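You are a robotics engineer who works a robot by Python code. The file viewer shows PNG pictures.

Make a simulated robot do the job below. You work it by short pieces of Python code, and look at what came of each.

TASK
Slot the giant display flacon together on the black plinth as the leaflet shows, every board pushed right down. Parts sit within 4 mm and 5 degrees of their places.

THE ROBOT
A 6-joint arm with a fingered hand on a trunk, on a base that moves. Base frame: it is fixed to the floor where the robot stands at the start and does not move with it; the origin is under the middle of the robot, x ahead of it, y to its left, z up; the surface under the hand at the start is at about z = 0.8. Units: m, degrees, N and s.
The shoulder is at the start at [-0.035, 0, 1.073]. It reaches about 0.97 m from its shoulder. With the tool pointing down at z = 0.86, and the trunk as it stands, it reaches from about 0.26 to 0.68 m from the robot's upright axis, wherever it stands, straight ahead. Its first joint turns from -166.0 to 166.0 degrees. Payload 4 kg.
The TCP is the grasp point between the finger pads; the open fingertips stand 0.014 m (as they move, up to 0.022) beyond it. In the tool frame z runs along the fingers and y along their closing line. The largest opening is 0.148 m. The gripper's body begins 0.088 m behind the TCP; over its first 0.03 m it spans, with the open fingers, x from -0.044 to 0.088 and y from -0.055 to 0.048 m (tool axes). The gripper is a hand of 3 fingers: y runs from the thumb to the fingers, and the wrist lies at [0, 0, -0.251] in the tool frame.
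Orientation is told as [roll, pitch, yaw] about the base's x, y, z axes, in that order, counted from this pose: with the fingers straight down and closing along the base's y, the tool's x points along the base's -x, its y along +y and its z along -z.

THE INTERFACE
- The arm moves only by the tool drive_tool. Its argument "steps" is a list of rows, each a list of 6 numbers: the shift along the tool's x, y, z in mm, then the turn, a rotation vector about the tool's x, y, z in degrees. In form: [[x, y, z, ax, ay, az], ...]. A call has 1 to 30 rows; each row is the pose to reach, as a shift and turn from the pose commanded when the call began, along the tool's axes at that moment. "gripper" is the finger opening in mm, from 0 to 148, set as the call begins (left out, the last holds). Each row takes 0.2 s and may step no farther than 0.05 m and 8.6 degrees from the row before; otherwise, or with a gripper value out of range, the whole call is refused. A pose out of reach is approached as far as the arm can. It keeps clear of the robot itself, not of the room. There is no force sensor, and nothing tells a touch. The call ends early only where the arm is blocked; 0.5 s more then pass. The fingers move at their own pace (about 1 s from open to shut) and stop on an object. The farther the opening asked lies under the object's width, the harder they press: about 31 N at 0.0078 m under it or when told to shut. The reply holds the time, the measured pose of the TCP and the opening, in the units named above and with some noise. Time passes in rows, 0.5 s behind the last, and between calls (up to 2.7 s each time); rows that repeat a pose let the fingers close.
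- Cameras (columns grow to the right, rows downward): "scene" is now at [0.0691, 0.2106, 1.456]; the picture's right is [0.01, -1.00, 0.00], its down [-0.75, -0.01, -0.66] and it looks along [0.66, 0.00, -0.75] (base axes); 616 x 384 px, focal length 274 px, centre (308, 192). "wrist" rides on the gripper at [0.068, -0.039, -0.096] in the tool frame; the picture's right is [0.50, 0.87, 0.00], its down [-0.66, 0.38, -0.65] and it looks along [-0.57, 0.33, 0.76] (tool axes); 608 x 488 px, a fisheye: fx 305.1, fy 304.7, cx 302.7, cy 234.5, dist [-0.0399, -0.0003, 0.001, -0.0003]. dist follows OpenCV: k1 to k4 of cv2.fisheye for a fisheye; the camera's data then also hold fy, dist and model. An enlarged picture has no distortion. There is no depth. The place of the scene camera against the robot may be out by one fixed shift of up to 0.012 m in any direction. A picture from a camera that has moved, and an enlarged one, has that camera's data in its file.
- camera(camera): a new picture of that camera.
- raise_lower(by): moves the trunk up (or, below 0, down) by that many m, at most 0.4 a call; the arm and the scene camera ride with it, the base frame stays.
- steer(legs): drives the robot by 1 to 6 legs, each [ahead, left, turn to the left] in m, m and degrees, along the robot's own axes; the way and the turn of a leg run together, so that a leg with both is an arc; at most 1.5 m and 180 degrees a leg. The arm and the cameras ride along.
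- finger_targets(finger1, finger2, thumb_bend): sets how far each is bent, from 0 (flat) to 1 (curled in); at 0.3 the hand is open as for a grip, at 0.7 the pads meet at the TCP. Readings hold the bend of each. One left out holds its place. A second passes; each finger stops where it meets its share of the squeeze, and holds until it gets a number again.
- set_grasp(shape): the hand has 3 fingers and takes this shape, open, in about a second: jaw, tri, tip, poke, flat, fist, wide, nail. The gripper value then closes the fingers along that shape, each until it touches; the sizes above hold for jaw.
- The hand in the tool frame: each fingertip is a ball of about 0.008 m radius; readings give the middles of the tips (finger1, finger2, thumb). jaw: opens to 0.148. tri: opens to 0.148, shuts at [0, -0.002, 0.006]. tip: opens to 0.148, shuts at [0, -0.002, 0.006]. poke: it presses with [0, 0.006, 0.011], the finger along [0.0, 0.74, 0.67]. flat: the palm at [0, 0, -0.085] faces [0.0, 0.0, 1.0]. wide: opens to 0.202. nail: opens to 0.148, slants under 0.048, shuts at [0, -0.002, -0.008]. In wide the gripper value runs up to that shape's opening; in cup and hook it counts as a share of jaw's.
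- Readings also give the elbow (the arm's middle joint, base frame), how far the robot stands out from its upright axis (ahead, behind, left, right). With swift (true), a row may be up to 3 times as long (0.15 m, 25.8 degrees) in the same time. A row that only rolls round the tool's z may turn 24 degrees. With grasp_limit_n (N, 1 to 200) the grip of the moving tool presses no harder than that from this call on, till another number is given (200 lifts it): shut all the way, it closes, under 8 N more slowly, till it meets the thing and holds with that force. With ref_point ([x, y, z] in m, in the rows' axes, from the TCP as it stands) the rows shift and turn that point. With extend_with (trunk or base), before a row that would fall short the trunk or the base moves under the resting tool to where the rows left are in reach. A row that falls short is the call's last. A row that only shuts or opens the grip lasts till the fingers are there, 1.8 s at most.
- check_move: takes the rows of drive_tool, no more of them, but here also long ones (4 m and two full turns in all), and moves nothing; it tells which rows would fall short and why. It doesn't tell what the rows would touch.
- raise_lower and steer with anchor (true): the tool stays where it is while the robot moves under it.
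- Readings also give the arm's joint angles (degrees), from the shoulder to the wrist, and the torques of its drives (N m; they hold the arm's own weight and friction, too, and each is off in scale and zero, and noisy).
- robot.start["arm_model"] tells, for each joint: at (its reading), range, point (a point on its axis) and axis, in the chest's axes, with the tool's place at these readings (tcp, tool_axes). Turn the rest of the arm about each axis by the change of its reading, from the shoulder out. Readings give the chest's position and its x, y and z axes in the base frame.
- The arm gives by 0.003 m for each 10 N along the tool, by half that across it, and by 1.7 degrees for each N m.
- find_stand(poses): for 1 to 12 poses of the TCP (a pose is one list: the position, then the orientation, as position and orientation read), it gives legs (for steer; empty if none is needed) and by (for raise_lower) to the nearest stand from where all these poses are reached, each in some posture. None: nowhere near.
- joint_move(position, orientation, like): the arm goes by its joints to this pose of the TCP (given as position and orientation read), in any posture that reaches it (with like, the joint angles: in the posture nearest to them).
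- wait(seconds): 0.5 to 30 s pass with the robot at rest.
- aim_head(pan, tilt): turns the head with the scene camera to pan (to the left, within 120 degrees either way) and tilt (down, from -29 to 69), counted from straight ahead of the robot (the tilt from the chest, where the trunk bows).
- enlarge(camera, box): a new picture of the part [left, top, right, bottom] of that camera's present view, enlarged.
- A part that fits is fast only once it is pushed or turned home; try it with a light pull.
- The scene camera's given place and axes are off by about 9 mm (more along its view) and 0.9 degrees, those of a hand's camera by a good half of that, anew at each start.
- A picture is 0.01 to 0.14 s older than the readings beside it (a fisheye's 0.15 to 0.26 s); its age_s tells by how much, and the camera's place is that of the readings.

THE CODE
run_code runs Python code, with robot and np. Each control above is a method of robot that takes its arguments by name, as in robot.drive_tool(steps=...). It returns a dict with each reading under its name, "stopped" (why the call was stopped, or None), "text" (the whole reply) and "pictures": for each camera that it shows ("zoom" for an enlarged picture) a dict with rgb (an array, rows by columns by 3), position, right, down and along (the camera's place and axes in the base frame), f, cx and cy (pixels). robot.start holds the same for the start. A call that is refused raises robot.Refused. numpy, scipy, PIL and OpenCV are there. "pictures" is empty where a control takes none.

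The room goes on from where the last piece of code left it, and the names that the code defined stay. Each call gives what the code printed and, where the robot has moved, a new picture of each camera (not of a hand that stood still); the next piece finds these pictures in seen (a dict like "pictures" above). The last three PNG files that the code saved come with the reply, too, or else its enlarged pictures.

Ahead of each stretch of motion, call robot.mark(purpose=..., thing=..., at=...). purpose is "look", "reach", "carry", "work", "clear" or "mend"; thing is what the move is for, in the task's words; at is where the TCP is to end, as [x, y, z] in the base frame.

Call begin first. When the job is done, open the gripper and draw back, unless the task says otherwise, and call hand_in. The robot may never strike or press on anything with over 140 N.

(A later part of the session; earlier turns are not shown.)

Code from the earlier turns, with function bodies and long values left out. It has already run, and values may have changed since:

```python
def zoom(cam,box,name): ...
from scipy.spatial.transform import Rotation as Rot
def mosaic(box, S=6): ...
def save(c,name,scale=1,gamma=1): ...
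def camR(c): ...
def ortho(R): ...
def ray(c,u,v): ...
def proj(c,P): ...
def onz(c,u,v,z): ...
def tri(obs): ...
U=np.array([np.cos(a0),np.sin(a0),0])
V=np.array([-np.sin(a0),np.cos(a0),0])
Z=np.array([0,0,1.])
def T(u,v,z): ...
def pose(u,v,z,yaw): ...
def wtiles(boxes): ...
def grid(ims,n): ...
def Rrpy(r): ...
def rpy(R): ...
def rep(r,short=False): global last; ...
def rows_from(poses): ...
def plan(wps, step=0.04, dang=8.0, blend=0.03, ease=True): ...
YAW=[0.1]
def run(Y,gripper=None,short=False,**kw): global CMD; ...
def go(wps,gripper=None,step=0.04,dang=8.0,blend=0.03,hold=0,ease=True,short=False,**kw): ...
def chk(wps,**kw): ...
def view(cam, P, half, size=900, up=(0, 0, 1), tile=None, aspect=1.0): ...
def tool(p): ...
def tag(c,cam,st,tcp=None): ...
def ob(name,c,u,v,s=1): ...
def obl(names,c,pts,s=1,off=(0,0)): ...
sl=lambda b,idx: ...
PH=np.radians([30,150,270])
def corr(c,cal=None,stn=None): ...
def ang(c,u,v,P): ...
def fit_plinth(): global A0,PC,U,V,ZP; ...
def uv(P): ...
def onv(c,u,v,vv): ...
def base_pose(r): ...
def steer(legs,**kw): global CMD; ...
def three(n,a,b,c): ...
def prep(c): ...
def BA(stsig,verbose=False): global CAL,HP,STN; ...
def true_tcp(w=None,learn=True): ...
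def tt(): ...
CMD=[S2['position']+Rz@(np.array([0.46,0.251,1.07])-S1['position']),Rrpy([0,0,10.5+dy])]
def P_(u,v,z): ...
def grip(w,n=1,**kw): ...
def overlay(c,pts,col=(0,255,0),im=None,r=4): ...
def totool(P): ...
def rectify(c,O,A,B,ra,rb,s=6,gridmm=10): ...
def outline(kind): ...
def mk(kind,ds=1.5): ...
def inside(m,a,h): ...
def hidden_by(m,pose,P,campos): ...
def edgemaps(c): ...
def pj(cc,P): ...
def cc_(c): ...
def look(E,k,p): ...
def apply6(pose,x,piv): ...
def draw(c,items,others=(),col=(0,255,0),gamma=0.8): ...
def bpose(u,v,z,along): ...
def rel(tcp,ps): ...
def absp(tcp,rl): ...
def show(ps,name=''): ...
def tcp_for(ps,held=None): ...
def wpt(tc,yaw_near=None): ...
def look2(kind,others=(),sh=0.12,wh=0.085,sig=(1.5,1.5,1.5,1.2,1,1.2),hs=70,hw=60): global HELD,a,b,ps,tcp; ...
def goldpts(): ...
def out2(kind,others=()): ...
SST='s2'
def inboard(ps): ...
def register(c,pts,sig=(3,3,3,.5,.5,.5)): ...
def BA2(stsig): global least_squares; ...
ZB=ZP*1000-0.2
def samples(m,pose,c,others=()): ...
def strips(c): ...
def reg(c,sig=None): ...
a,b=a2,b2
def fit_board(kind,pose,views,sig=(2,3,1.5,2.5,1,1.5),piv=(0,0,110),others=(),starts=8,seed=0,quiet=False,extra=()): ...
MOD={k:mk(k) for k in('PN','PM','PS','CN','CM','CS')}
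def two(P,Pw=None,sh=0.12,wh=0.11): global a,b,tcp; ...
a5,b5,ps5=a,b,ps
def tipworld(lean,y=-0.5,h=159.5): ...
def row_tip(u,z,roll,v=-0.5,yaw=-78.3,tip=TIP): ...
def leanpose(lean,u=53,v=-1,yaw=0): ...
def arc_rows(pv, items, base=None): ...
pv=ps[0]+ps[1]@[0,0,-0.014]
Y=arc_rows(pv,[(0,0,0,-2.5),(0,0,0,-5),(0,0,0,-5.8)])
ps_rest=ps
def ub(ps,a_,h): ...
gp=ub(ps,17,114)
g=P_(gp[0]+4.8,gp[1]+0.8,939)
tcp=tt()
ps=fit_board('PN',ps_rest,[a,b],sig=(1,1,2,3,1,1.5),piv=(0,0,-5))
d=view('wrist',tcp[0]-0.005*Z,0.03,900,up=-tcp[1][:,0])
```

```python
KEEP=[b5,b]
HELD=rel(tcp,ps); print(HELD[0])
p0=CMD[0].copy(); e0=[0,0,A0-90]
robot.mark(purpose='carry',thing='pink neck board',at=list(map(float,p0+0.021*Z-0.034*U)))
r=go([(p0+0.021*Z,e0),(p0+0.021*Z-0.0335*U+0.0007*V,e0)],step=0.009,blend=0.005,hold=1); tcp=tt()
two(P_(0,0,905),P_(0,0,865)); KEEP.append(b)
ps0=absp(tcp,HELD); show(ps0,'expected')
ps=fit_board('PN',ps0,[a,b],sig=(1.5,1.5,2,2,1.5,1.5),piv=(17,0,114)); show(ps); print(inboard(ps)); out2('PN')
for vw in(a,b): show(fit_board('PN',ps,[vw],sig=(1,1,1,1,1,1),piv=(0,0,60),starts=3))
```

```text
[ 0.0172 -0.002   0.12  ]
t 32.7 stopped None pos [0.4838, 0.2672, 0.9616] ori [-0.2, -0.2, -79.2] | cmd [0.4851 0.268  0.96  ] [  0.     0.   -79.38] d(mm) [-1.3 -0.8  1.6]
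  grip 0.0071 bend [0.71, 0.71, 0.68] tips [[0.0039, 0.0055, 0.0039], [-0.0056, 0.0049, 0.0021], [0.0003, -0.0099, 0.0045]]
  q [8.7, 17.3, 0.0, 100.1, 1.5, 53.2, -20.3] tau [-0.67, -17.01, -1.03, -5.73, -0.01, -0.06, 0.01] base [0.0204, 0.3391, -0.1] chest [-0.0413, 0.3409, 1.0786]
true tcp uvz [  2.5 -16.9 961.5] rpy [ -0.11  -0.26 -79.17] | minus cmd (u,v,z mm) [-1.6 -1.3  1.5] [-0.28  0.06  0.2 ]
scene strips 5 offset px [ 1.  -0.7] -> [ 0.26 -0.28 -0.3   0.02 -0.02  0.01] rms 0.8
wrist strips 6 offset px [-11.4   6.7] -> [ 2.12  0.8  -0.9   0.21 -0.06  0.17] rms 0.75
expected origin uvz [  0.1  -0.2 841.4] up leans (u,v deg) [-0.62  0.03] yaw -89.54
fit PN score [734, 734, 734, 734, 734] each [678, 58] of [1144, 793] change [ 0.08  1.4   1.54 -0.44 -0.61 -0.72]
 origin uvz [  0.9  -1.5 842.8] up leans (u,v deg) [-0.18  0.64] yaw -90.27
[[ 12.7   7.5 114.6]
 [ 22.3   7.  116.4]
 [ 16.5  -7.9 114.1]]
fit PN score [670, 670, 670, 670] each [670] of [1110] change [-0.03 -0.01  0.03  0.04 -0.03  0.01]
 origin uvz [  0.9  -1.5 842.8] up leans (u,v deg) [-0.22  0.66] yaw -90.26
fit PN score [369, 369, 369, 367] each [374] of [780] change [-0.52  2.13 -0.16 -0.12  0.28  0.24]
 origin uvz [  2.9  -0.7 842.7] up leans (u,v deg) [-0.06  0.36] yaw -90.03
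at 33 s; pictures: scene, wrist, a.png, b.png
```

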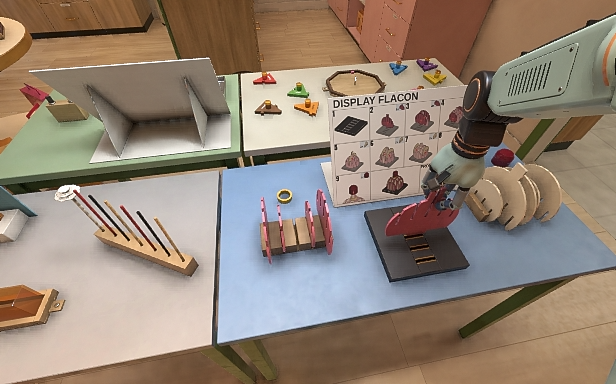

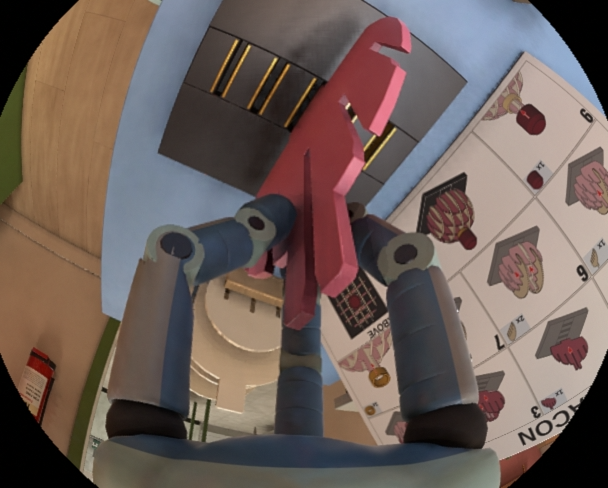

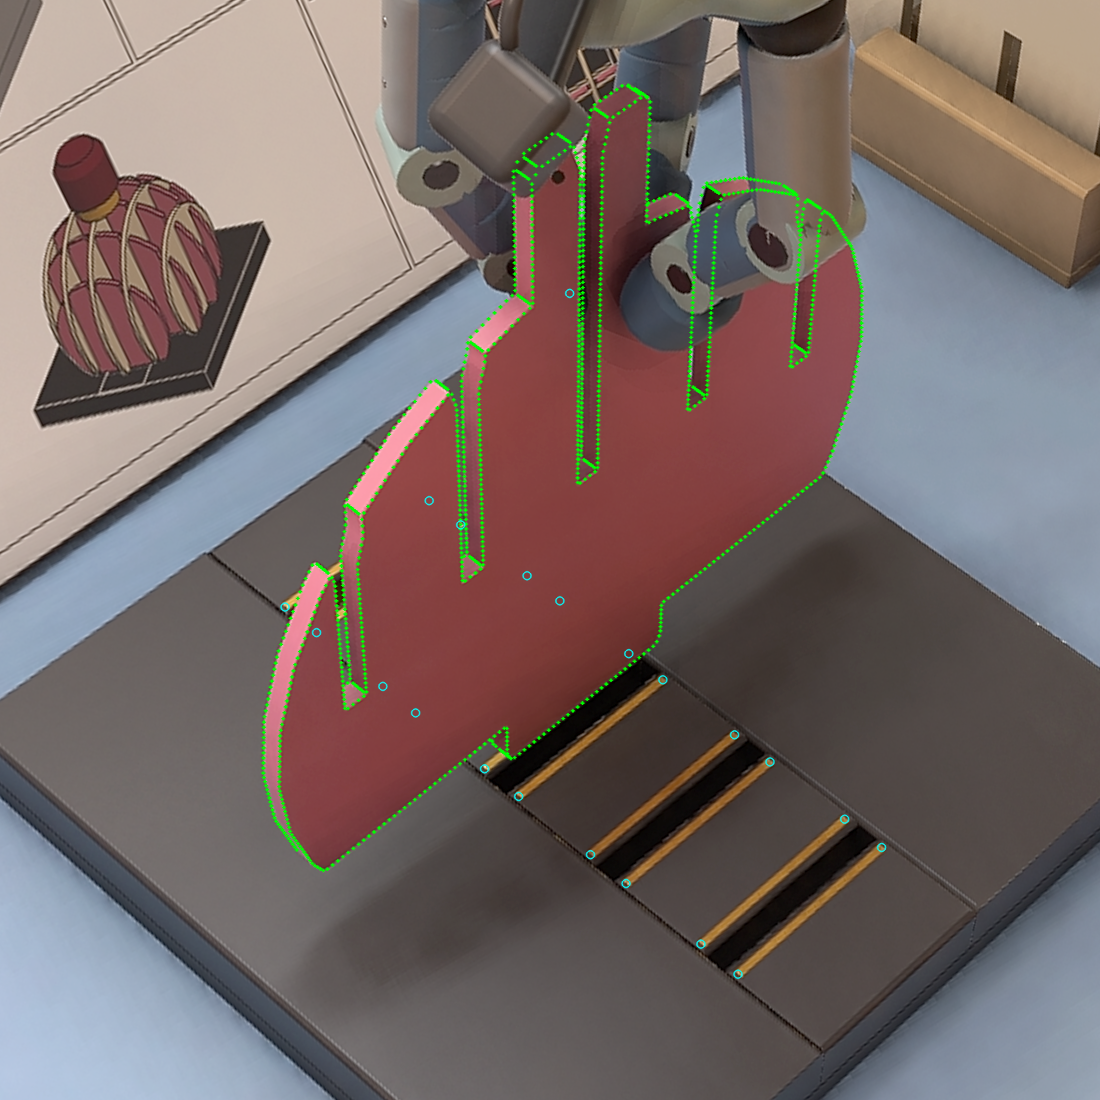

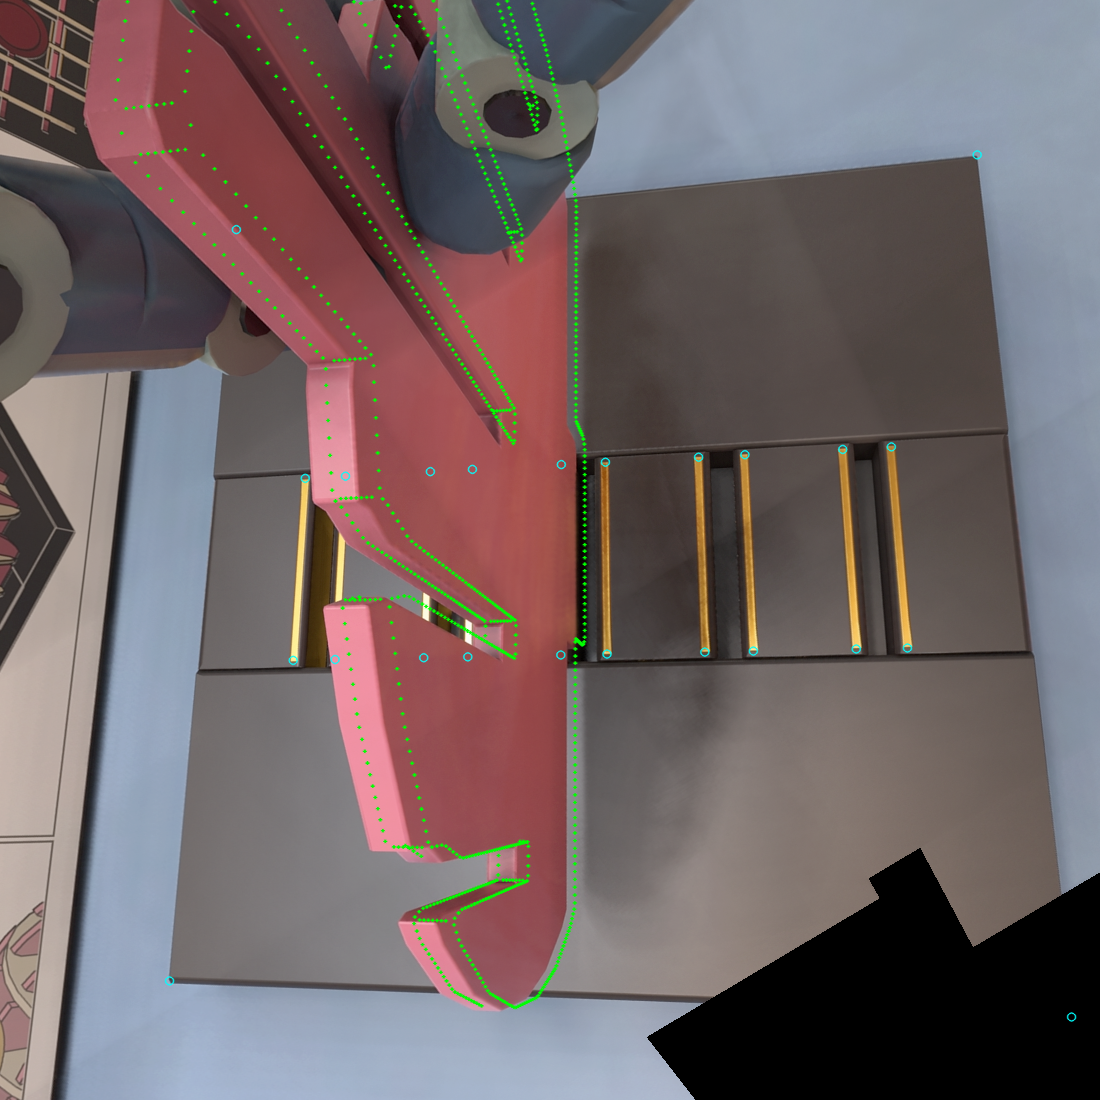

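```python
def delta_cmd(ps,target,base=None):
    p0,R0_=CMD if base is None else base
    dR=target[1]@ps[1].T; return wpt((target[0]+dR@(p0-ps[0]),dR@R0_))
def rows_to(ps,items):
    return np.array([np.r_[delta_cmd(ps,t)] for t in items])
Y=rows_to(ps,[bpose(0,0,ZB+h,-V) for h in (20.5,17,13.5,10,6,2,-1,-2)])
robot.mark(purpose='carry',thing='pink neck board',at=list(map(float,Y[-1][:3])))
r=run(Y); tcp=tt()
two(P_(0,0,895),P_(0,0,860))
ps=fit_board('PN',bpose(0,0,ZB+1,-V),[a],sig=(1,1,2,2,1,1),piv=(0,0,-5)); show(ps); show(fit_board('PN',ps,[b],sig=(1,1,2,2,1,1),piv=(0,0,-5))); print(inboard(ps)); out2('PN')
```

```text
t 34.5 stopped None pos [0.4846, 0.2667, 0.9388] ori [-0.1, 0.6, -79.2] | cmd [0.4847 0.2681 0.9352] [ -0.18   0.64 -79.11] d(mm) [-0.1 -1.4  3.6]
  grip 0.0069 bend [0.71, 0.71, 0.68] tips [[0.0039, 0.0055, 0.0039], [-0.0044, 0.0048, 0.0026], [0.0003, -0.0099, 0.0045]]
  q [9.1, 19.4, 0.0, 101.1, 2.9, 50.3, -21.7] tau [-0.78, -14.44, -1.09, -4.1, -0.06, -0.36, 0.05] base [0.0204, 0.3391, -0.1] chest [-0.0416, 0.341, 1.0787]
true tcp uvz [  3.5 -16.7 938.7] rpy [  0.01   0.74 -79.23] | minus cmd (u,v,z mm) [-0.2 -1.3  3.5] [ 0.14 -0.17 -0.13]
scene strips 5 offset px [ 2.  -1.6] -> [ 0.2  -0.2  -0.2   0.01 -0.03 -0.02] rms 1.43
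wrist strips 7 offset px [1.  2.9] -> [-0.22 -0.06 -1.17  0.09  0.01  0.12] rms 0.81
fit PN score [614, 614, 614, 613] each [615] of [1095] change [ 0.55  0.55 -0.81 -0.07 -0.12 -0.07]
 origin uvz [  0.6  -0.5 820.3] up leans (u,v deg) [0.07 0.12] yaw -90.07
fit PN score [421, 421, 420, 420] each [422] of [781] change [-0.55 -0.12 -0.43 -0.3   0.29  0.17]
 origin uvz [  0.5  -0.  819.9] up leans (u,v deg) [ 0.37 -0.17] yaw -89.9
[[ 12.4   8.4 114.5]
 [ 20.7   7.7 115.7]
 [ 16.   -7.  113.9]]
at 35 s; pictures: scene, wrist, a.png, b.png
```

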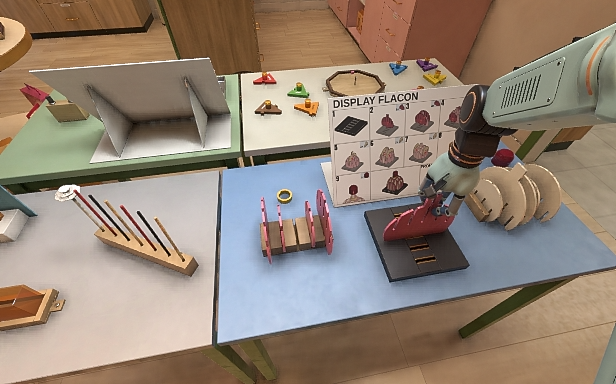

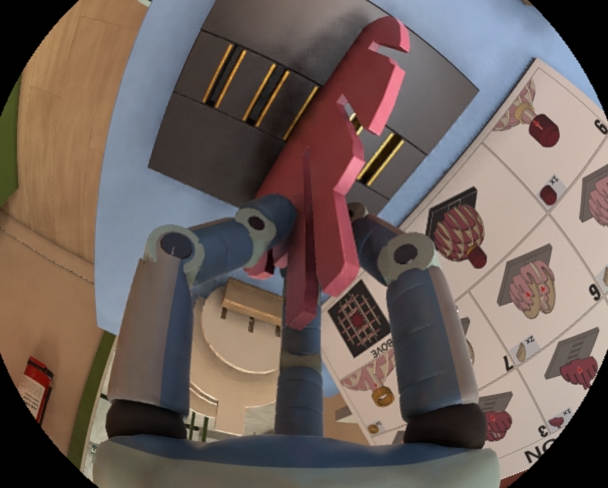

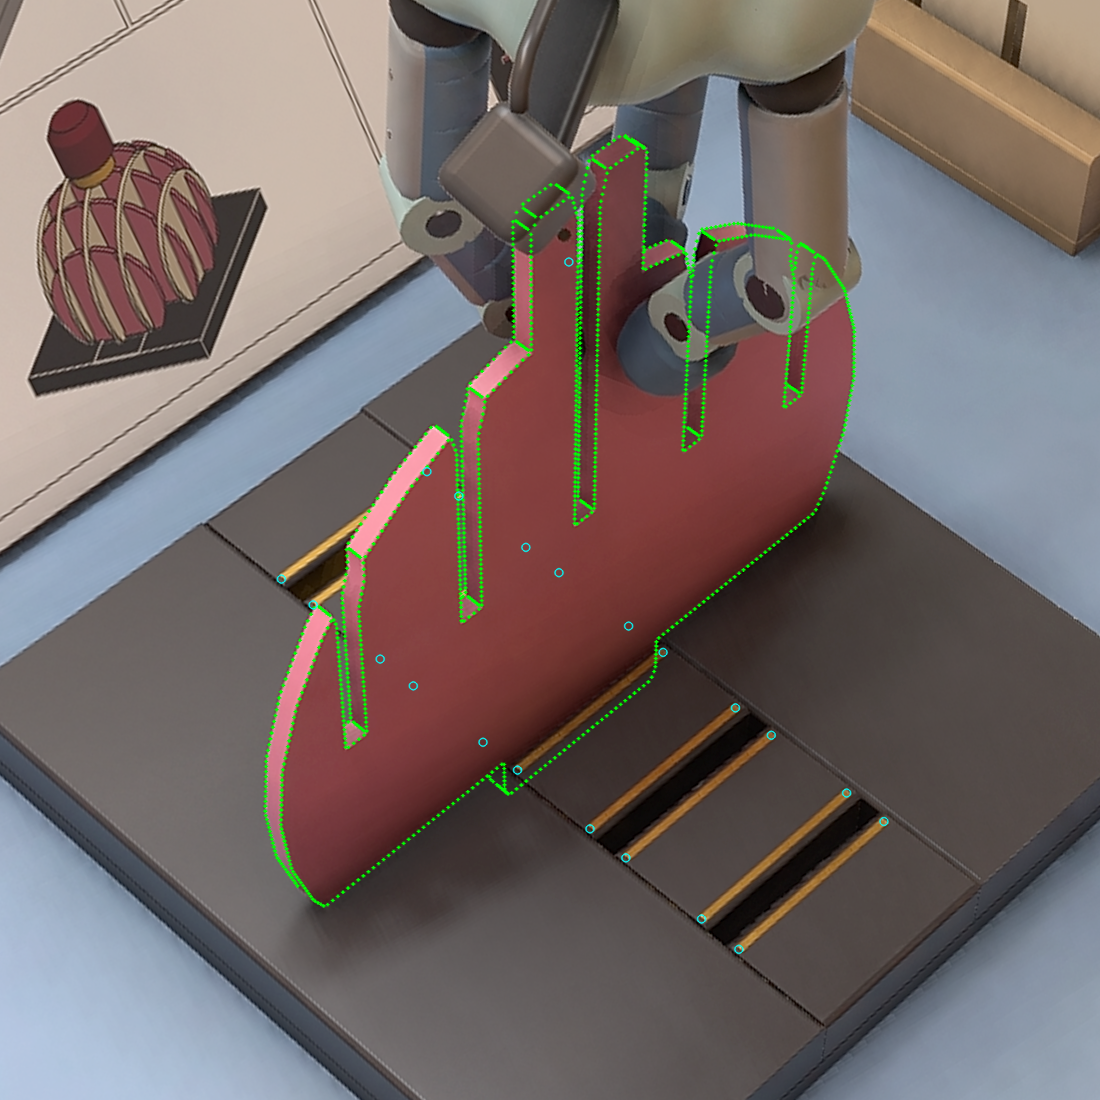

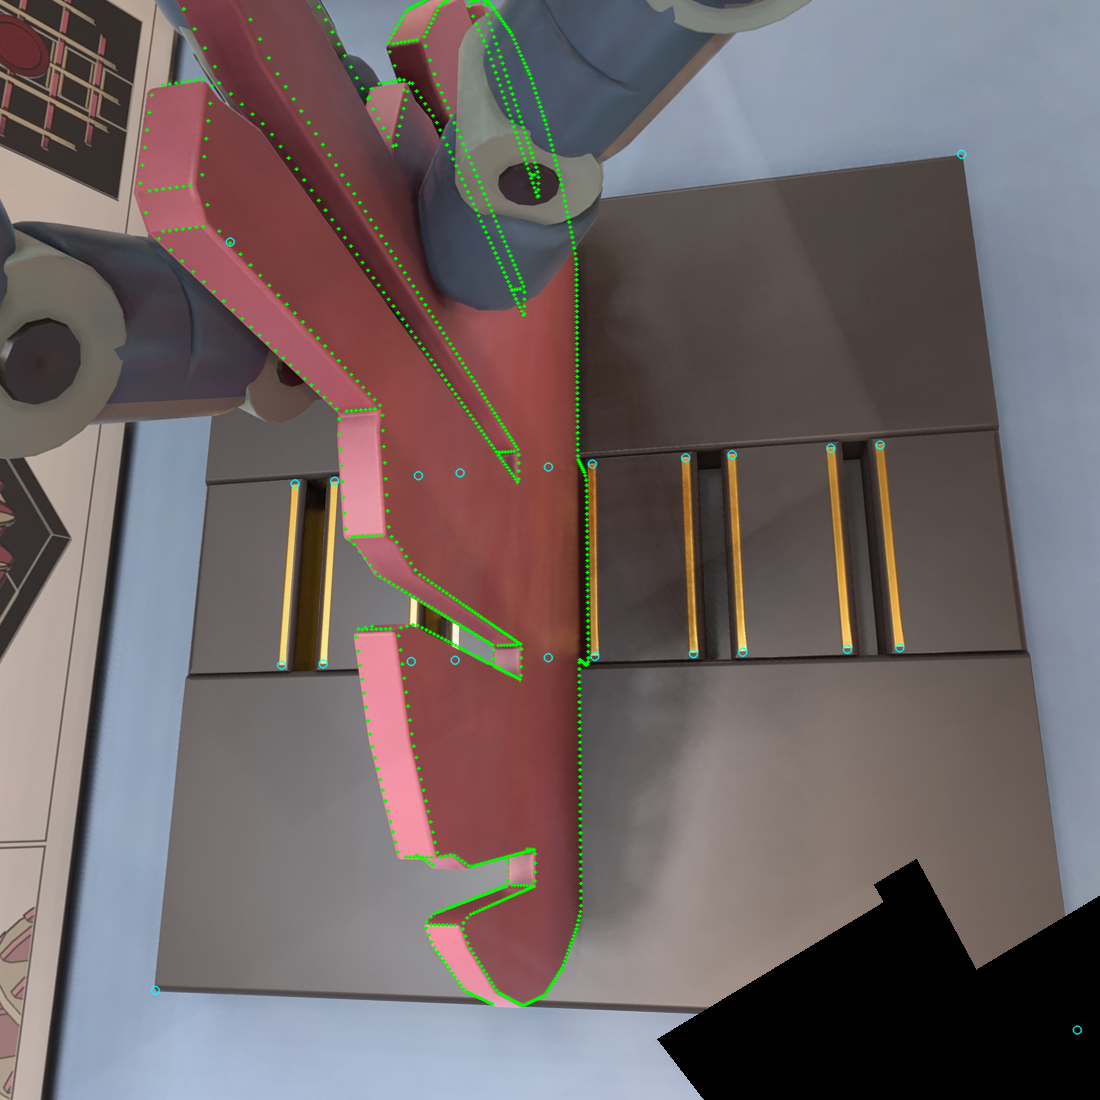

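```python
PL={'PN':bpose(0.3,0,ZB,-V)}
Wn=robot.camera(camera='wrist')['pictures']['wrist']; tag(Wn,'wrist',None); Wc=corr(Wn); p,R=true_tcp(learn=False)
def joint(u,v,fi,sg,w):
    d=R.T@ray(Wc,u+.5,v+.5); o=R.T@(Wc['position']-p)*1000; er=np.array([np.cos(PH[fi]),np.sin(PH[fi]),0]);et=np.array([-er[1],er[0],0])
    q=o+d*(sg*w-o@et)/(d@et); return np.round([q@er,q[2]],1)
for n,tk,td,fk,fd in [('open',(96,234),(113,163),(500,236),(484,163)),('50',(122,234),(202,201),(467,237),(405,188)),('shut1',(173,245),(256,225),(400,251),(339,212)),('tooth',(175,243),(256,223),(403,254),None)]:
    print(n,'thumb knuckle',joint(*tk,2,1,9.2),'distal',joint(*td,2,1,8.6),'f1 knuckle',joint(*fk,0,-1,9.2),'distal',joint(*fd,0,-1,8.6) if fd else None)
```

```text
open thumb knuckle [ 66.1 -46.4] distal [ 78.  -14.9] f1 knuckle [ 66.5 -47.1] distal [ 78.1 -15.3]
50 thumb knuckle [ 59.4 -42.5] distal [ 42.1 -14.1] f1 knuckle [ 58.1 -42.6] distal [ 48.3 -10.2]
shut1 thumb knuckle [ 44.6 -38.4] distal [ 21.3 -14.3] f1 knuckle [ 39.2 -37.6] distal [22.7 -7.4]
tooth thumb knuckle [ 44.3 -37.4] distal [ 21.5 -13.2] f1 knuckle [ 39.8 -39.1] distal None
at 35 s; pictures: none, as the robot has not moved
```

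```python
from scipy.ndimage import distance_transform_edt
for m in MOD.values(): m['dt']=(distance_transform_edt(np.pad(m['mask']==0,300,constant_values=True))/5).astype(np.float32)
def bdist(kind,ps,P):
    q=(P-ps[0])@ps[1]*1000; m=MOD[kind]
    i=((q[:,2]+20)*5+300); j=((q[:,0]+100)*5+300); out=np.maximum(0,np.maximum(np.abs(i-800),np.abs(j-800))-799)/5
    d=m['dt'][np.clip(i.astype(int),0,1599),np.clip(j.astype(int),0,1599)]+out
    return np.hypot(d,np.maximum(0,np.abs(q[:,1])-2.5))
RR=[5,16,33,82]
def finger(r,fi,loaded=False):
    er=np.array([np.cos(PH[fi]),np.sin(PH[fi]),0]); I=lambda v:np.interp(r,RR,v)
    J=[(r,5.3),(I([22.7,32,46,78]),I([-7.4,-8.7,-10.5,-15])),(I([39.5,47.5,57,66.3]),I([-38,-39.7,-42,-46.7])),(34,-86)]
    if loaded and fi==2: J=[(r,4.5),(r+11.5,-13.5),(44.4,-38),(34,-86)]
    J=np.array([a_*er+b_*Z for a_,b_ in J]); t=np.linspace(0,1,8)[:,None]
    return np.vstack([J[k]*(1-t)+J[k+1]*t for k in range(3)])/1000
def clear(tc,rf,rt,boards,loaded=False):
    out=[]
    for fi,r in enumerate((rf,rf,rt)):
        P=tc[0]+finger(r,fi,loaded)@tc[1].T; d=np.min([bdist(k,p_,P) for k,p_ in boards],0); out.append((round(float(d.min()),1),int(d.argmin())))
    return out
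YB=-3.5
def grasp_held(a_,h,pitch=0,yb=YB):
    # board pose in the tool frame: tips' middle on board point (a_,h); board normal = tool y
    Rb=Rot.from_euler('y',pitch,degrees=True).as_matrix()@np.diag([-1.,1,-1])
    return (np.array([0,yb,5.3])/1000-Rb@np.array([a_,0,h])/1000,Rb)
for kind,u_,nb,hs in(('PM',-34,[('PN',PL['PN'])],(109,112)),('PS',-68,[('PN',PL['PN']),('PM',bpose(-34,0,ZB,-V))],(84,87))):
    for a_ in(15,17):
        for h in hs:
            for pit in(-15,-8,0,8,15):
                tc=tcp_for(bpose(u_,0,ZB,-V),grasp_held(a_,h,pit))
                print(kind,a_,h,pit,'hand top leans to v',round(float(np.degrees(-tc[1][:,2]@V))),'shut',clear(tc,9,11,nb,True)[:2],'open17',clear(tc,16.5,16.5,nb)[:2],'open24',clear(tc,20,20,nb)[:2])
```

```text
PM 15 109 -15 hand top leans to v -15 shut [(7.1, 15), (14.1, 10)] open17 [(4.4, 15), (11.4, 9)] open24 [(3.5, 15), (10.4, 9)]
PM 15 109 -8 hand top leans to v -8 shut [(7.1, 15), (14.4, 9)] open17 [(5.8, 15), (12.1, 7)] open24 [(6.1, 14), (10.9, 7)]
PM 15 109 0 hand top leans to v 0 shut [(9.1, 17), (15.1, 9)] open17 [(9.1, 12), (12.7, 7)] open24 [(9.1, 11), (11.9, 7)]
PM 15 109 8 hand top leans to v 8 shut [(11.3, 12), (16.1, 7)] open17 [(9.7, 11), (13.6, 7)] open24 [(8.6, 10), (12.8, 6)]
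PM 15 109 15 hand top leans to v 15 shut [(11.2, 12), (16.1, 7)] open17 [(8.8, 11), (14.7, 6)] open24 [(7.6, 11), (13.7, 5)]
PM 15 112 -15 hand top leans to v -15 shut [(7.1, 15), (14.5, 9)] open17 [(4.9, 15), (12.1, 7)] open24 [(4.5, 14), (10.8, 7)]
PM 15 112 -8 hand top leans to v -8 shut [(7.1, 15), (15.2, 9)] open17 [(5.8, 15), (12.7, 7)] open24 [(6.1, 14), (11.8, 7)]
PM 15 112 0 hand top leans to v 0 shut [(9.1, 17), (15.8, 7)] open17 [(9.1, 12), (13.7, 7)] open24 [(9.1, 11), (12.8, 6)]
PM 15 112 8 hand top leans to v 8 shut [(11.3, 12), (16.9, 7)] open17 [(10.2, 10), (14.7, 6)] open24 [(9.2, 10), (13.8, 5)]
PM 15 112 15 hand top leans to v 15 shut [(12.0, 11), (16.8, 7)] open17 [(9.4, 11), (16.1, 5)] open24 [(8.5, 11), (15.0, 5)]
PM 17 109 -15 hand top leans to v -15 shut [(7.1, 15), (14.2, 9)] open17 [(4.4, 15), (11.7, 9)] open24 [(3.4, 15), (10.7, 7)]
PM 17 109 -8 hand top leans to v -8 shut [(7.1, 15), (14.7, 9)] open17 [(4.8, 15), (12.3, 7)] open24 [(4.8, 15), (11.2, 7)]
PM 17 109 0 hand top leans to v 0 shut [(8.0, 15), (15.3, 7)] open17 [(8.0, 13), (13.0, 7)] open24 [(8.1, 12), (12.3, 6)]
PM 17 109 8 hand top leans to v 8 shut [(10.4, 13), (15.8, 7)] open17 [(9.5, 11), (13.9, 6)] open24 [(8.6, 10), (13.2, 6)]
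PM 17 109 15 hand top leans to v 15 shut [(11.0, 12), (16.7, 7)] open17 [(8.8, 11), (14.6, 6)] open24 [(7.6, 11), (13.8, 5)]
PM 17 112 -15 hand top leans to v -15 shut [(7.1, 15), (14.8, 9)] open17 [(4.9, 15), (12.2, 7)] open24 [(4.5, 14), (11.0, 7)]
PM 17 112 -8 hand top leans to v -8 shut [(7.1, 15), (15.4, 7)] open17 [(4.8, 15), (13.0, 7)] open24 [(4.9, 15), (12.2, 7)]
PM 17 112 0 hand top leans to v 0 shut [(8.0, 15), (15.8, 7)] open17 [(8.0, 13), (14.1, 6)] open24 [(8.1, 12), (13.3, 6)]
PM 17 112 8 hand top leans to v 8 shut [(10.4, 13), (16.8, 7)] open17 [(9.8, 11), (14.9, 6)] open24 [(9.0, 10), (14.1, 5)]
PM 17 112 15 hand top leans to v 15 shut [(11.5, 12), (17.5, 7)] open17 [(9.2, 11), (15.9, 5)] open24 [(8.2, 11), (14.9, 4)]
PS 15 84 -15 hand top leans to v -15 shut [(9.8, 13), (10.4, 12)] open17 [(7.6, 12), (8.5, 11)] open24 [(6.8, 12), (7.3, 11)]
PS 15 84 -8 hand top leans to v -8 shut [(9.2, 13), (10.6, 12)] open17 [(7.2, 13), (8.6, 11)] open24 [(6.2, 12), (7.9, 11)]
PS 15 84 0 hand top leans to v 0 shut [(8.4, 14), (11.2, 12)] open17 [(6.3, 13), (9.0, 11)] open24 [(5.4, 13), (8.3, 10)]
PS 15 84 8 hand top leans to v 8 shut [(7.8, 15), (11.5, 11)] open17 [(5.3, 14), (9.6, 10)] open24 [(5.1, 14), (8.5, 10)]
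PS 15 84 15 hand top leans to v 15 shut [(7.4, 15), (12.2, 11)] open17 [(5.6, 15), (9.7, 10)] open24 [(4.6, 15), (8.9, 10)]
PS 15 87 -15 hand top leans to v -15 shut [(10.5, 12), (10.9, 12)] open17 [(8.5, 11), (8.7, 11)] open24 [(7.3, 11), (7.8, 11)]
PS 15 87 -8 hand top leans to v -8 shut [(10.0, 13), (11.5, 11)] open17 [(7.6, 12), (9.3, 11)] open24 [(6.8, 12), (8.3, 10)]
PS 15 87 0 hand top leans to v 0 shut [(9.2, 13), (11.7, 11)] open17 [(7.1, 13), (9.6, 10)] open24 [(6.2, 12), (8.7, 10)]
PS 15 87 8 hand top leans to v 8 shut [(8.2, 14), (12.1, 11)] open17 [(6.3, 13), (10.0, 10)] open24 [(5.2, 13), (9.3, 9)]
PS 15 87 15 hand top leans to v 15 shut [(7.7, 15), (13.2, 10)] open17 [(6.4, 13), (10.4, 10)] open24 [(5.8, 14), (9.4, 9)]
PS 17 84 -15 hand top leans to v -15 shut [(9.7, 13), (10.6, 12)] open17 [(7.5, 12), (8.5, 11)] open24 [(6.7, 12), (7.5, 11)]
PS 17 84 -8 hand top leans to v -8 shut [(9.2, 13), (11.0, 12)] open17 [(7.1, 13), (8.9, 11)] open24 [(6.2, 12), (8.3, 10)]
PS 17 84 0 hand top leans to v 0 shut [(8.2, 14), (11.5, 11)] open17 [(6.3, 13), (9.5, 11)] open24 [(5.3, 13), (8.4, 10)]
PS 17 84 8 hand top leans to v 8 shut [(7.5, 15), (11.6, 11)] open17 [(5.2, 14), (9.7, 10)] open24 [(4.4, 14), (8.7, 10)]
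PS 17 84 15 hand top leans to v 15 shut [(6.9, 15), (12.0, 11)] open17 [(5.6, 14), (9.9, 10)] open24 [(5.1, 15), (9.3, 10)]
PS 17 87 -15 hand top leans to v -15 shut [(10.5, 12), (11.3, 12)] open17 [(8.5, 11), (9.0, 11)] open24 [(7.3, 11), (8.3, 10)]
PS 17 87 -8 hand top leans to v -8 shut [(9.9, 13), (11.6, 11)] open17 [(7.6, 12), (9.6, 10)] open24 [(6.6, 12), (8.5, 10)]
PS 17 87 0 hand top leans to v 0 shut [(9.1, 13), (11.9, 11)] open17 [(6.8, 13), (9.8, 10)] open24 [(6.2, 12), (9.1, 10)]
PS 17 87 8 hand top leans to v 8 shut [(8.1, 14), (12.4, 11)] open17 [(6.1, 14), (10.3, 10)] open24 [(5.2, 13), (9.3, 9)]
PS 17 87 15 hand top leans to v 15 shut [(7.2, 15), (12.8, 10)] open17 [(5.9, 14), (10.7, 9)] open24 [(5.3, 13), (9.6, 9)]
at 35 s; pictures: none, as the robot has not moved
```

```python
RACK={'PM2':bpose(60.1,228.4,818.3,U),'PS2':bpose(60.1,264.4,818.3,U),'PS1':bpose(60.1,336.4,818.3,U),'PM1':bpose(60.1,372.4,818.3,U)}
BIAS=(0.5*U+0.8*V)/1000
def flip(ps): return (ps[0],ps[1]@np.diag([-1.,-1,1]))
def cur(): return np.r_[CMD[0],rpy(CMD[1])[:2],YAW[0]]
def fl(p): return list(map(float,p))
HELD=grasp_held(17,110,7); tg=wpt(tcp_for(RACK['PM2']),10); tg=(tg[0]+BIAS,tg[1]); print(uv(tg[0]),tg[1])
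c0=cur()
robot.mark(purpose='clear',thing='pink neck board',at=fl(c0[:3]+0.075*Z))
r=grip(44)
robot.mark(purpose='reach',thing='pink middle board',at=fl(tg[0]))
up=tg[0].copy(); up[2]=1.0
r=go([(np.r_[c0[:2],1.022],c0[3:]),(P_(40,150,1022),[tg[1][0]*.7,tg[1][1]*.7,-8]),(up,tg[1]),tg],step=0.035,blend=0.025); tcp=tt()
def pre(kind,name,ps0,others=()):
    global a,b,ps,tcp
    tcp=true_tcp(learn=False); ctr=ps0[0]+0.07*Z
    a=view('scene',ctr,0.11,1000); b=view('wrist',ctr,0.075,1000,up=-tcp[1][:,0]); a['st']=SST; b['st']=None
    ps=fit_board(kind,ps0,[b],sig=(1.5,1.5,1.5,1,.5,1),piv=(0,0,80),others=others,starts=4); show(ps,'wrist'); print(inboard(ps))
    p2=fit_board(kind,ps0,[a],sig=(1,1.5,.5,1,.3,.5),piv=(0,0,80),others=others,starts=4); show(p2,'scene')
    save(draw(a,[(kind,p2)],others),'a.png');save(draw(b,[(kind,ps)],others),'b.png')
pre('PM','PM2',RACK['PM2'])
```

```text
[ 77.  232.7 933.6] [ 0.     -7.     10.6231]
t 35.7 stopped None pos [0.485, 0.2661, 0.9346] ori [-0.1, 0.6, -79.2] | cmd [0.4847 0.2681 0.9352] [ -0.18   0.64 -79.11] d(mm) [ 0.3 -2.  -0.6]
  grip 0.0447 bend [0.58, 0.59, 0.57] tips [[0.0245, 0.015, 0.0058], [-0.0257, 0.0152, 0.0057], [-0.0002, -0.0307, 0.0061]]
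  q [9.1, 19.5, 0.0, 101.2, 2.9, 50.1, -21.7] tau [-0.76, -18.44, -0.91, -4.96, -0.05, -0.17, 0.05] base [0.0204, 0.3391, -0.1] chest [-0.0413, 0.341, 1.0786]
t 39.6 stopped None pos [0.5111, 0.525, 0.9354] ori [0.1, -7.0, 10.5] | cmd [0.511  0.5255 0.9336] [-0.   -7.   10.62] d(mm) [ 0.1 -0.5  1.8]
  grip 0.0452 bend [0.58, 0.58, 0.57] tips [[0.0265, 0.0147, 0.0055], [-0.0263, 0.015, 0.0064], [-0.0002, -0.0307, 0.0061]]
  q [-20.9, 23.1, 0.0, 96.4, -6.4, 44.7, -75.9] tau [-1.87, -19.12, -0.8, -4.74, -0.07, -0.46, 0.06] base [0.0204, 0.3391, -0.1] chest [-0.0413, 0.3409, 1.0786]
true tcp uvz [ 76.4 231.  935.2] rpy [ 0.08 -6.99 10.63] | minus cmd (u,v,z mm) [-0.6 -1.7  1.6] [0.07 0.03 0.02]
fit PM score [450, 450, 450, 450] each [453] of [697] change [-0.96 -1.78  0.8  -0.04 -0.19  0.04]
wrist origin uvz [ 59.4 226.6 819.1] up leans (u,v deg) [-0.19  0.04] yaw 0.04
[[ -8.3  19.1 107.5]
 [ 44.3  19.4 112.8]
 [ 18.3 -26.3 110. ]]
fit PM score [336, 336, 336, 336] each [339] of [706] change [-0.12 -0.19 -0.12 -0.18 -0.46 -0.05]
scene origin uvz [ 60.6 228.  818.2] up leans (u,v deg) [-0.46  0.18] yaw -0.05
at 40 s; pictures: scene, wrist, a.png, b.png
```

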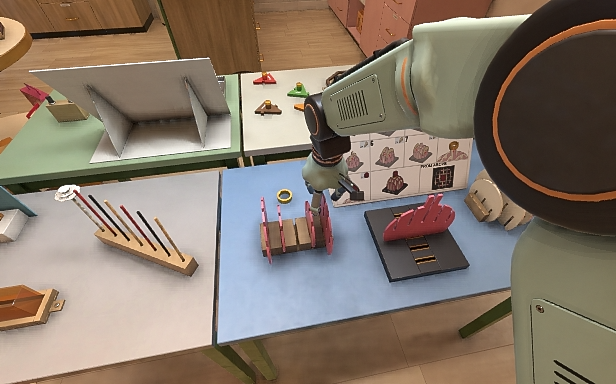

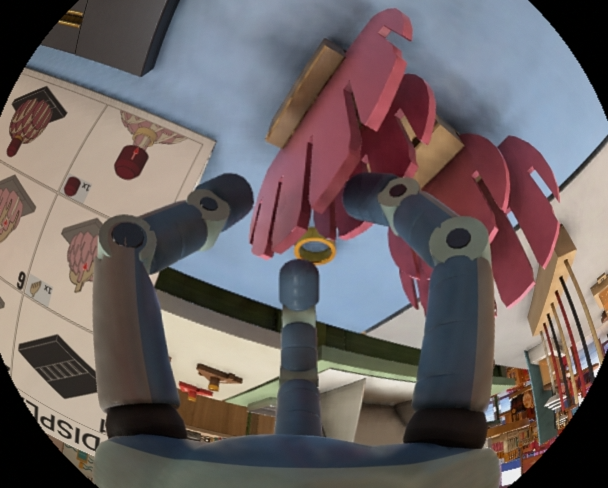

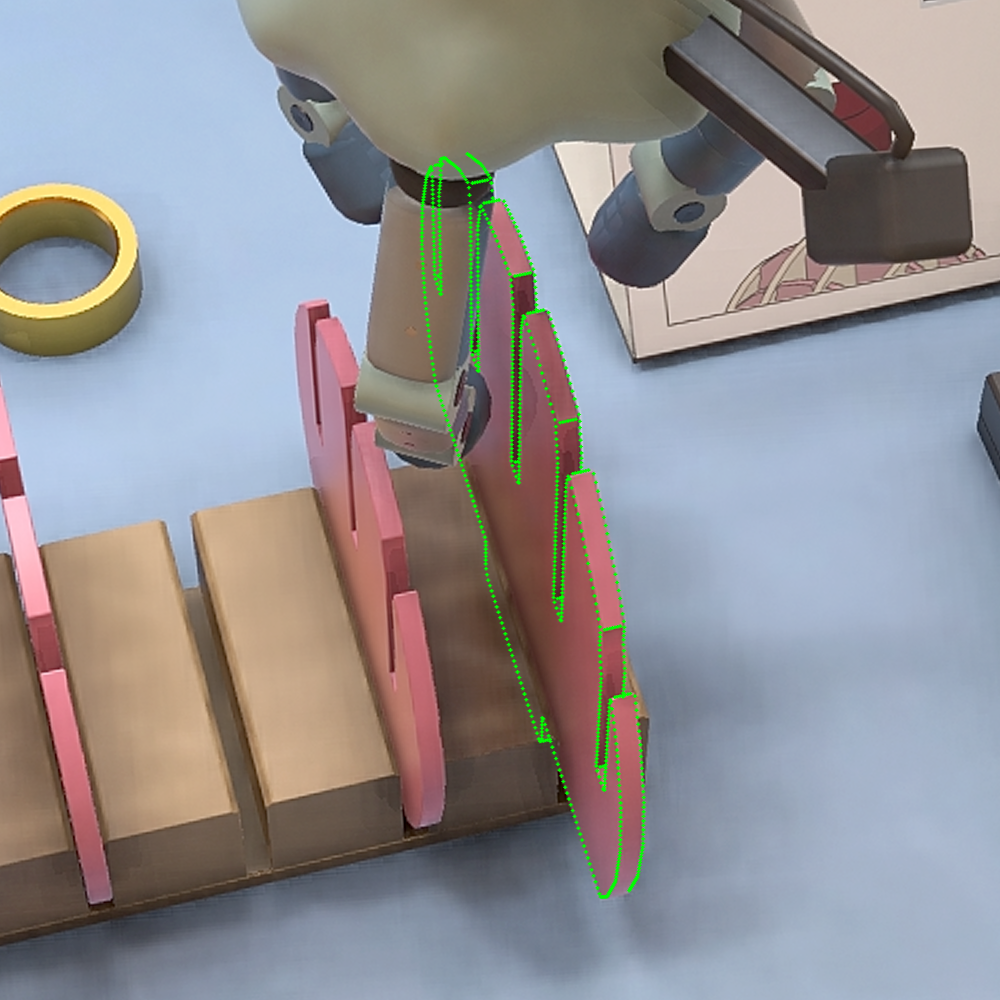

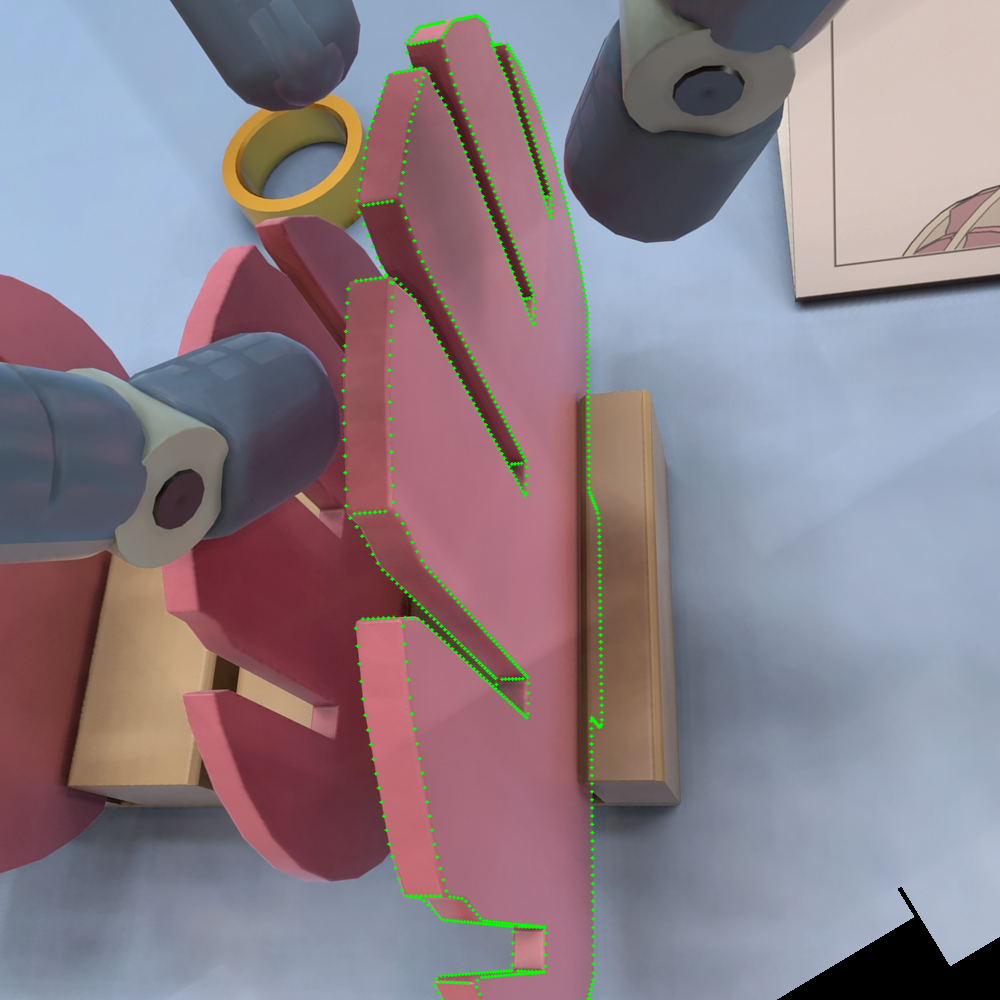

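```python
def nudge(du,dv,dz,**k):
    c=cur(); c[:3]+=(du*U+dv*V+dz*Z)/1000; return run(np.array([c]),short=True,**k)
BIAS=np.zeros(3)
nudge(-1.7,-0.8,0); r=grip(0)
c0=cur()
robot.mark(purpose='carry',thing='pink middle board',at=fl(c0[:3]+0.04*Z))
r=run(np.array([np.r_[c0[:3]+z*Z/1000,c0[3:]] for z in (4,12,22,32,38,40)])); tcp=tt()
def inhand(kind,sig=(2,2,2,2.5,2,1.5),piv=(17,0,110)):
    global b,HELD,tcp
    tcp=true_tcp(learn=False); ps0=absp(tcp,HELD)
    b=view('wrist',ps0[0]+0.07*ps0[1][:,2],0.075,1000,up=-tcp[1][:,0]); b['st']=None
    ps=fit_board(kind,ps0,[b],sig=sig,piv=piv,starts=6); show(ps,'wrist'); print(inboard(ps)); HELD=rel(tcp,ps); save(draw(b,[(kind,ps)]),'b.png'); return ps
ps=inhand('PM')
```

```text
t 40.1 stopped None pos [0.5089, 0.5236, 0.935] ori [0.1, -7.0, 10.4] | cmd [0.5094 0.5244 0.9336] [-0.   -7.   10.62] d(mm) [-0.5 -0.8  1.4]
t 42.2 stopped None pos [0.5089, 0.5237, 0.9347] ori [0.1, -7.0, 10.4] | cmd [0.5094 0.5244 0.9336] [-0.   -7.   10.62] d(mm) [-0.5 -0.7  1.1]
  grip 0.0048 bend [0.7, 0.7, 0.67] tips [[0.0067, 0.004, 0.0059], [-0.0063, 0.0038, 0.0057], [-0.0004, -0.0122, 0.0063]]
  q [-20.9, 22.7, 0.0, 97.0, -6.5, 44.5, -75.8] tau [-2.01, -18.49, -1.08, -5.09, -0.15, -0.41, -0.02] base [0.0204, 0.3391, -0.1] chest [-0.0413, 0.341, 1.0786]
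t 43.8 stopped None pos [0.5092, 0.5239, 0.9745] ori [0.1, -7.0, 10.4] | cmd [0.5094 0.5244 0.9736] [-0.   -7.   10.62] d(mm) [-0.2 -0.5  0.9]
  grip 0.0056 bend [0.71, 0.71, 0.67] tips [[0.0051, 0.0039, 0.0049], [-0.0057, 0.0041, 0.0053], [0.0004, -0.011, 0.0049]]
  q [-21.2, 19.6, 0.0, 94.7, -6.0, 49.8, -76.3] tau [-2.46, -17.78, -0.96, -6.2, 0.0, -0.32, 0.06] base [0.0204, 0.3391, -0.1] chest [-0.0413, 0.341, 1.0786]
true tcp uvz [ 75.2 231.  975.2] rpy [ 0.13 -7.12 10.54] | minus cmd (u,v,z mm) [-0.1 -0.9  1.6] [ 0.15 -0.1  -0.06]
fit PM score [381, 381, 381, 380] each [382] of [696] change [ 0.7   0.28  0.46 -0.28 -1.46 -0.37]
wrist origin uvz [ 62.6 227.6 860. ] up leans (u,v deg) [-1.58  0.15] yaw -0.44
[[ 11.1   7.1 109.5]
 [ 21.9   7.4 110.1]
 [ 15.9  -7.8 109.9]]
at 44 s; pictures: scene, wrist, b.png
```

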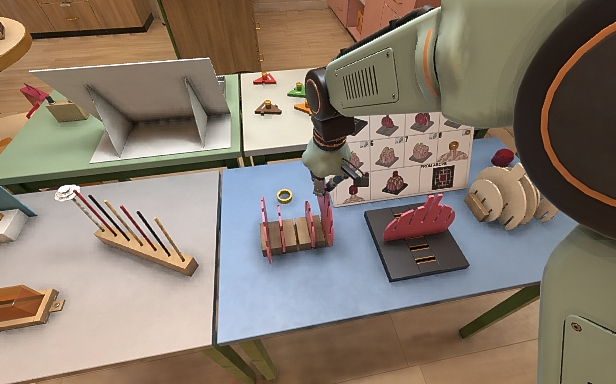

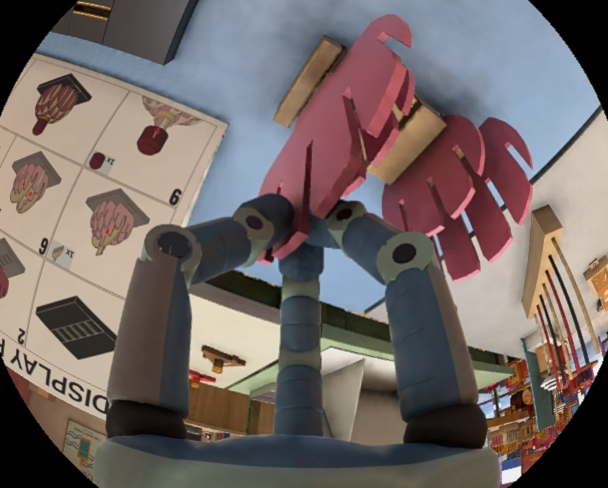

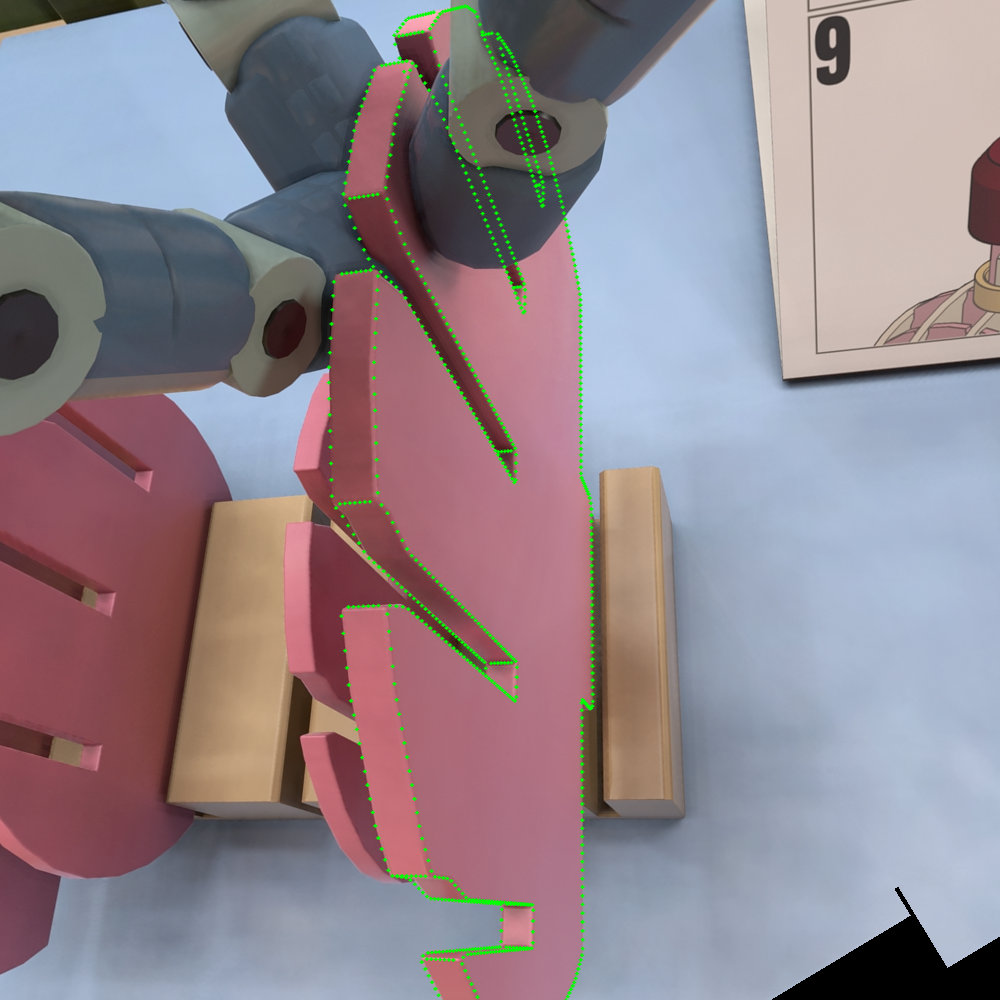

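```python
def ypose(u,v,z,yaw): return bpose(u,v,z,np.cos(np.radians(yaw))*U+np.sin(np.radians(yaw))*V)
def pathclear(Y,kind,boards,rf=7,rt=11,held=None):
    held=HELD if held is None else held; Y=np.vstack([cur(),Y]); out=[]
    for y0,y1 in zip(Y[:-1],Y[1:]):
        mb=mh=1e9; mz=1e9
        for t in(.25,.5,.75,1):
            y=y0+(y1-y0)*t; tc=(y[:3],Rrpy(y[3:]))
            if kind:
                o,R=absp(tc,held); S=MOD[kind]['S']; P=o+np.c_[S[:,0],0*S[:,0],S[:,1]]@R.T/1000
                mb=min([mb]+[bdist(k,p_,P).min()-2.5 for k,p_ in boards]); mz=min(mz,P[:,2].min()*1000)
            mh=min([mh]+[c_[0]-9 for c_ in clear(tc,rf,rt,boards,bool(kind))])
        out.append((round(mb) if kind else 0,round(mh),round(mz) if kind else 0))
    print('clearance board/hand/lowest z:',out)
def via(bps,yaws): return [wpt(tcp_for(p_),y) for p_,y in zip(bps,yaws)]
obst=[('PN',PL['PN']),('PS',RACK['PS2']),('PS',RACK['PS1']),('PM',RACK['PM1'])]
wp=via([ypose(5,185,872,-15),ypose(-70,130,875,-60),ypose(-52,25,866,-90),ypose(-35,0,ZB+32,-90),ypose(-34,0,ZB+23,-90)],[0,-50,-80,-80,-80])
Y=plan(wp,step=0.028,dang=7.5,blend=0.05); pathclear(Y,'PM',obst); print(len(Y)); chk(wp,step=0.028,dang=7.5,blend=0.05)
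```

```text
clearance board/hand/lowest z: [(32, 50, 845), (40, 59, 848), (55, 75, 853), (70, 92, 856), (52, 97, 858), (29, 92, 859), (5, 89, 860), (-2, 82, 860), (4, 74, 859), (18, 60, 858), (29, 39, 857), (36, 26, 854), (41, 22, 850), (33, 8, 839), (29, 2, 829)]
15
every row is in reach
fingertips at the last pose, as now bent (base frame): [[0.453, 0.265, 0.954], [0.455, 0.255, 0.955], [0.441, 0.258, 0.954]]
at 44 s; pictures: scene, wrist
```

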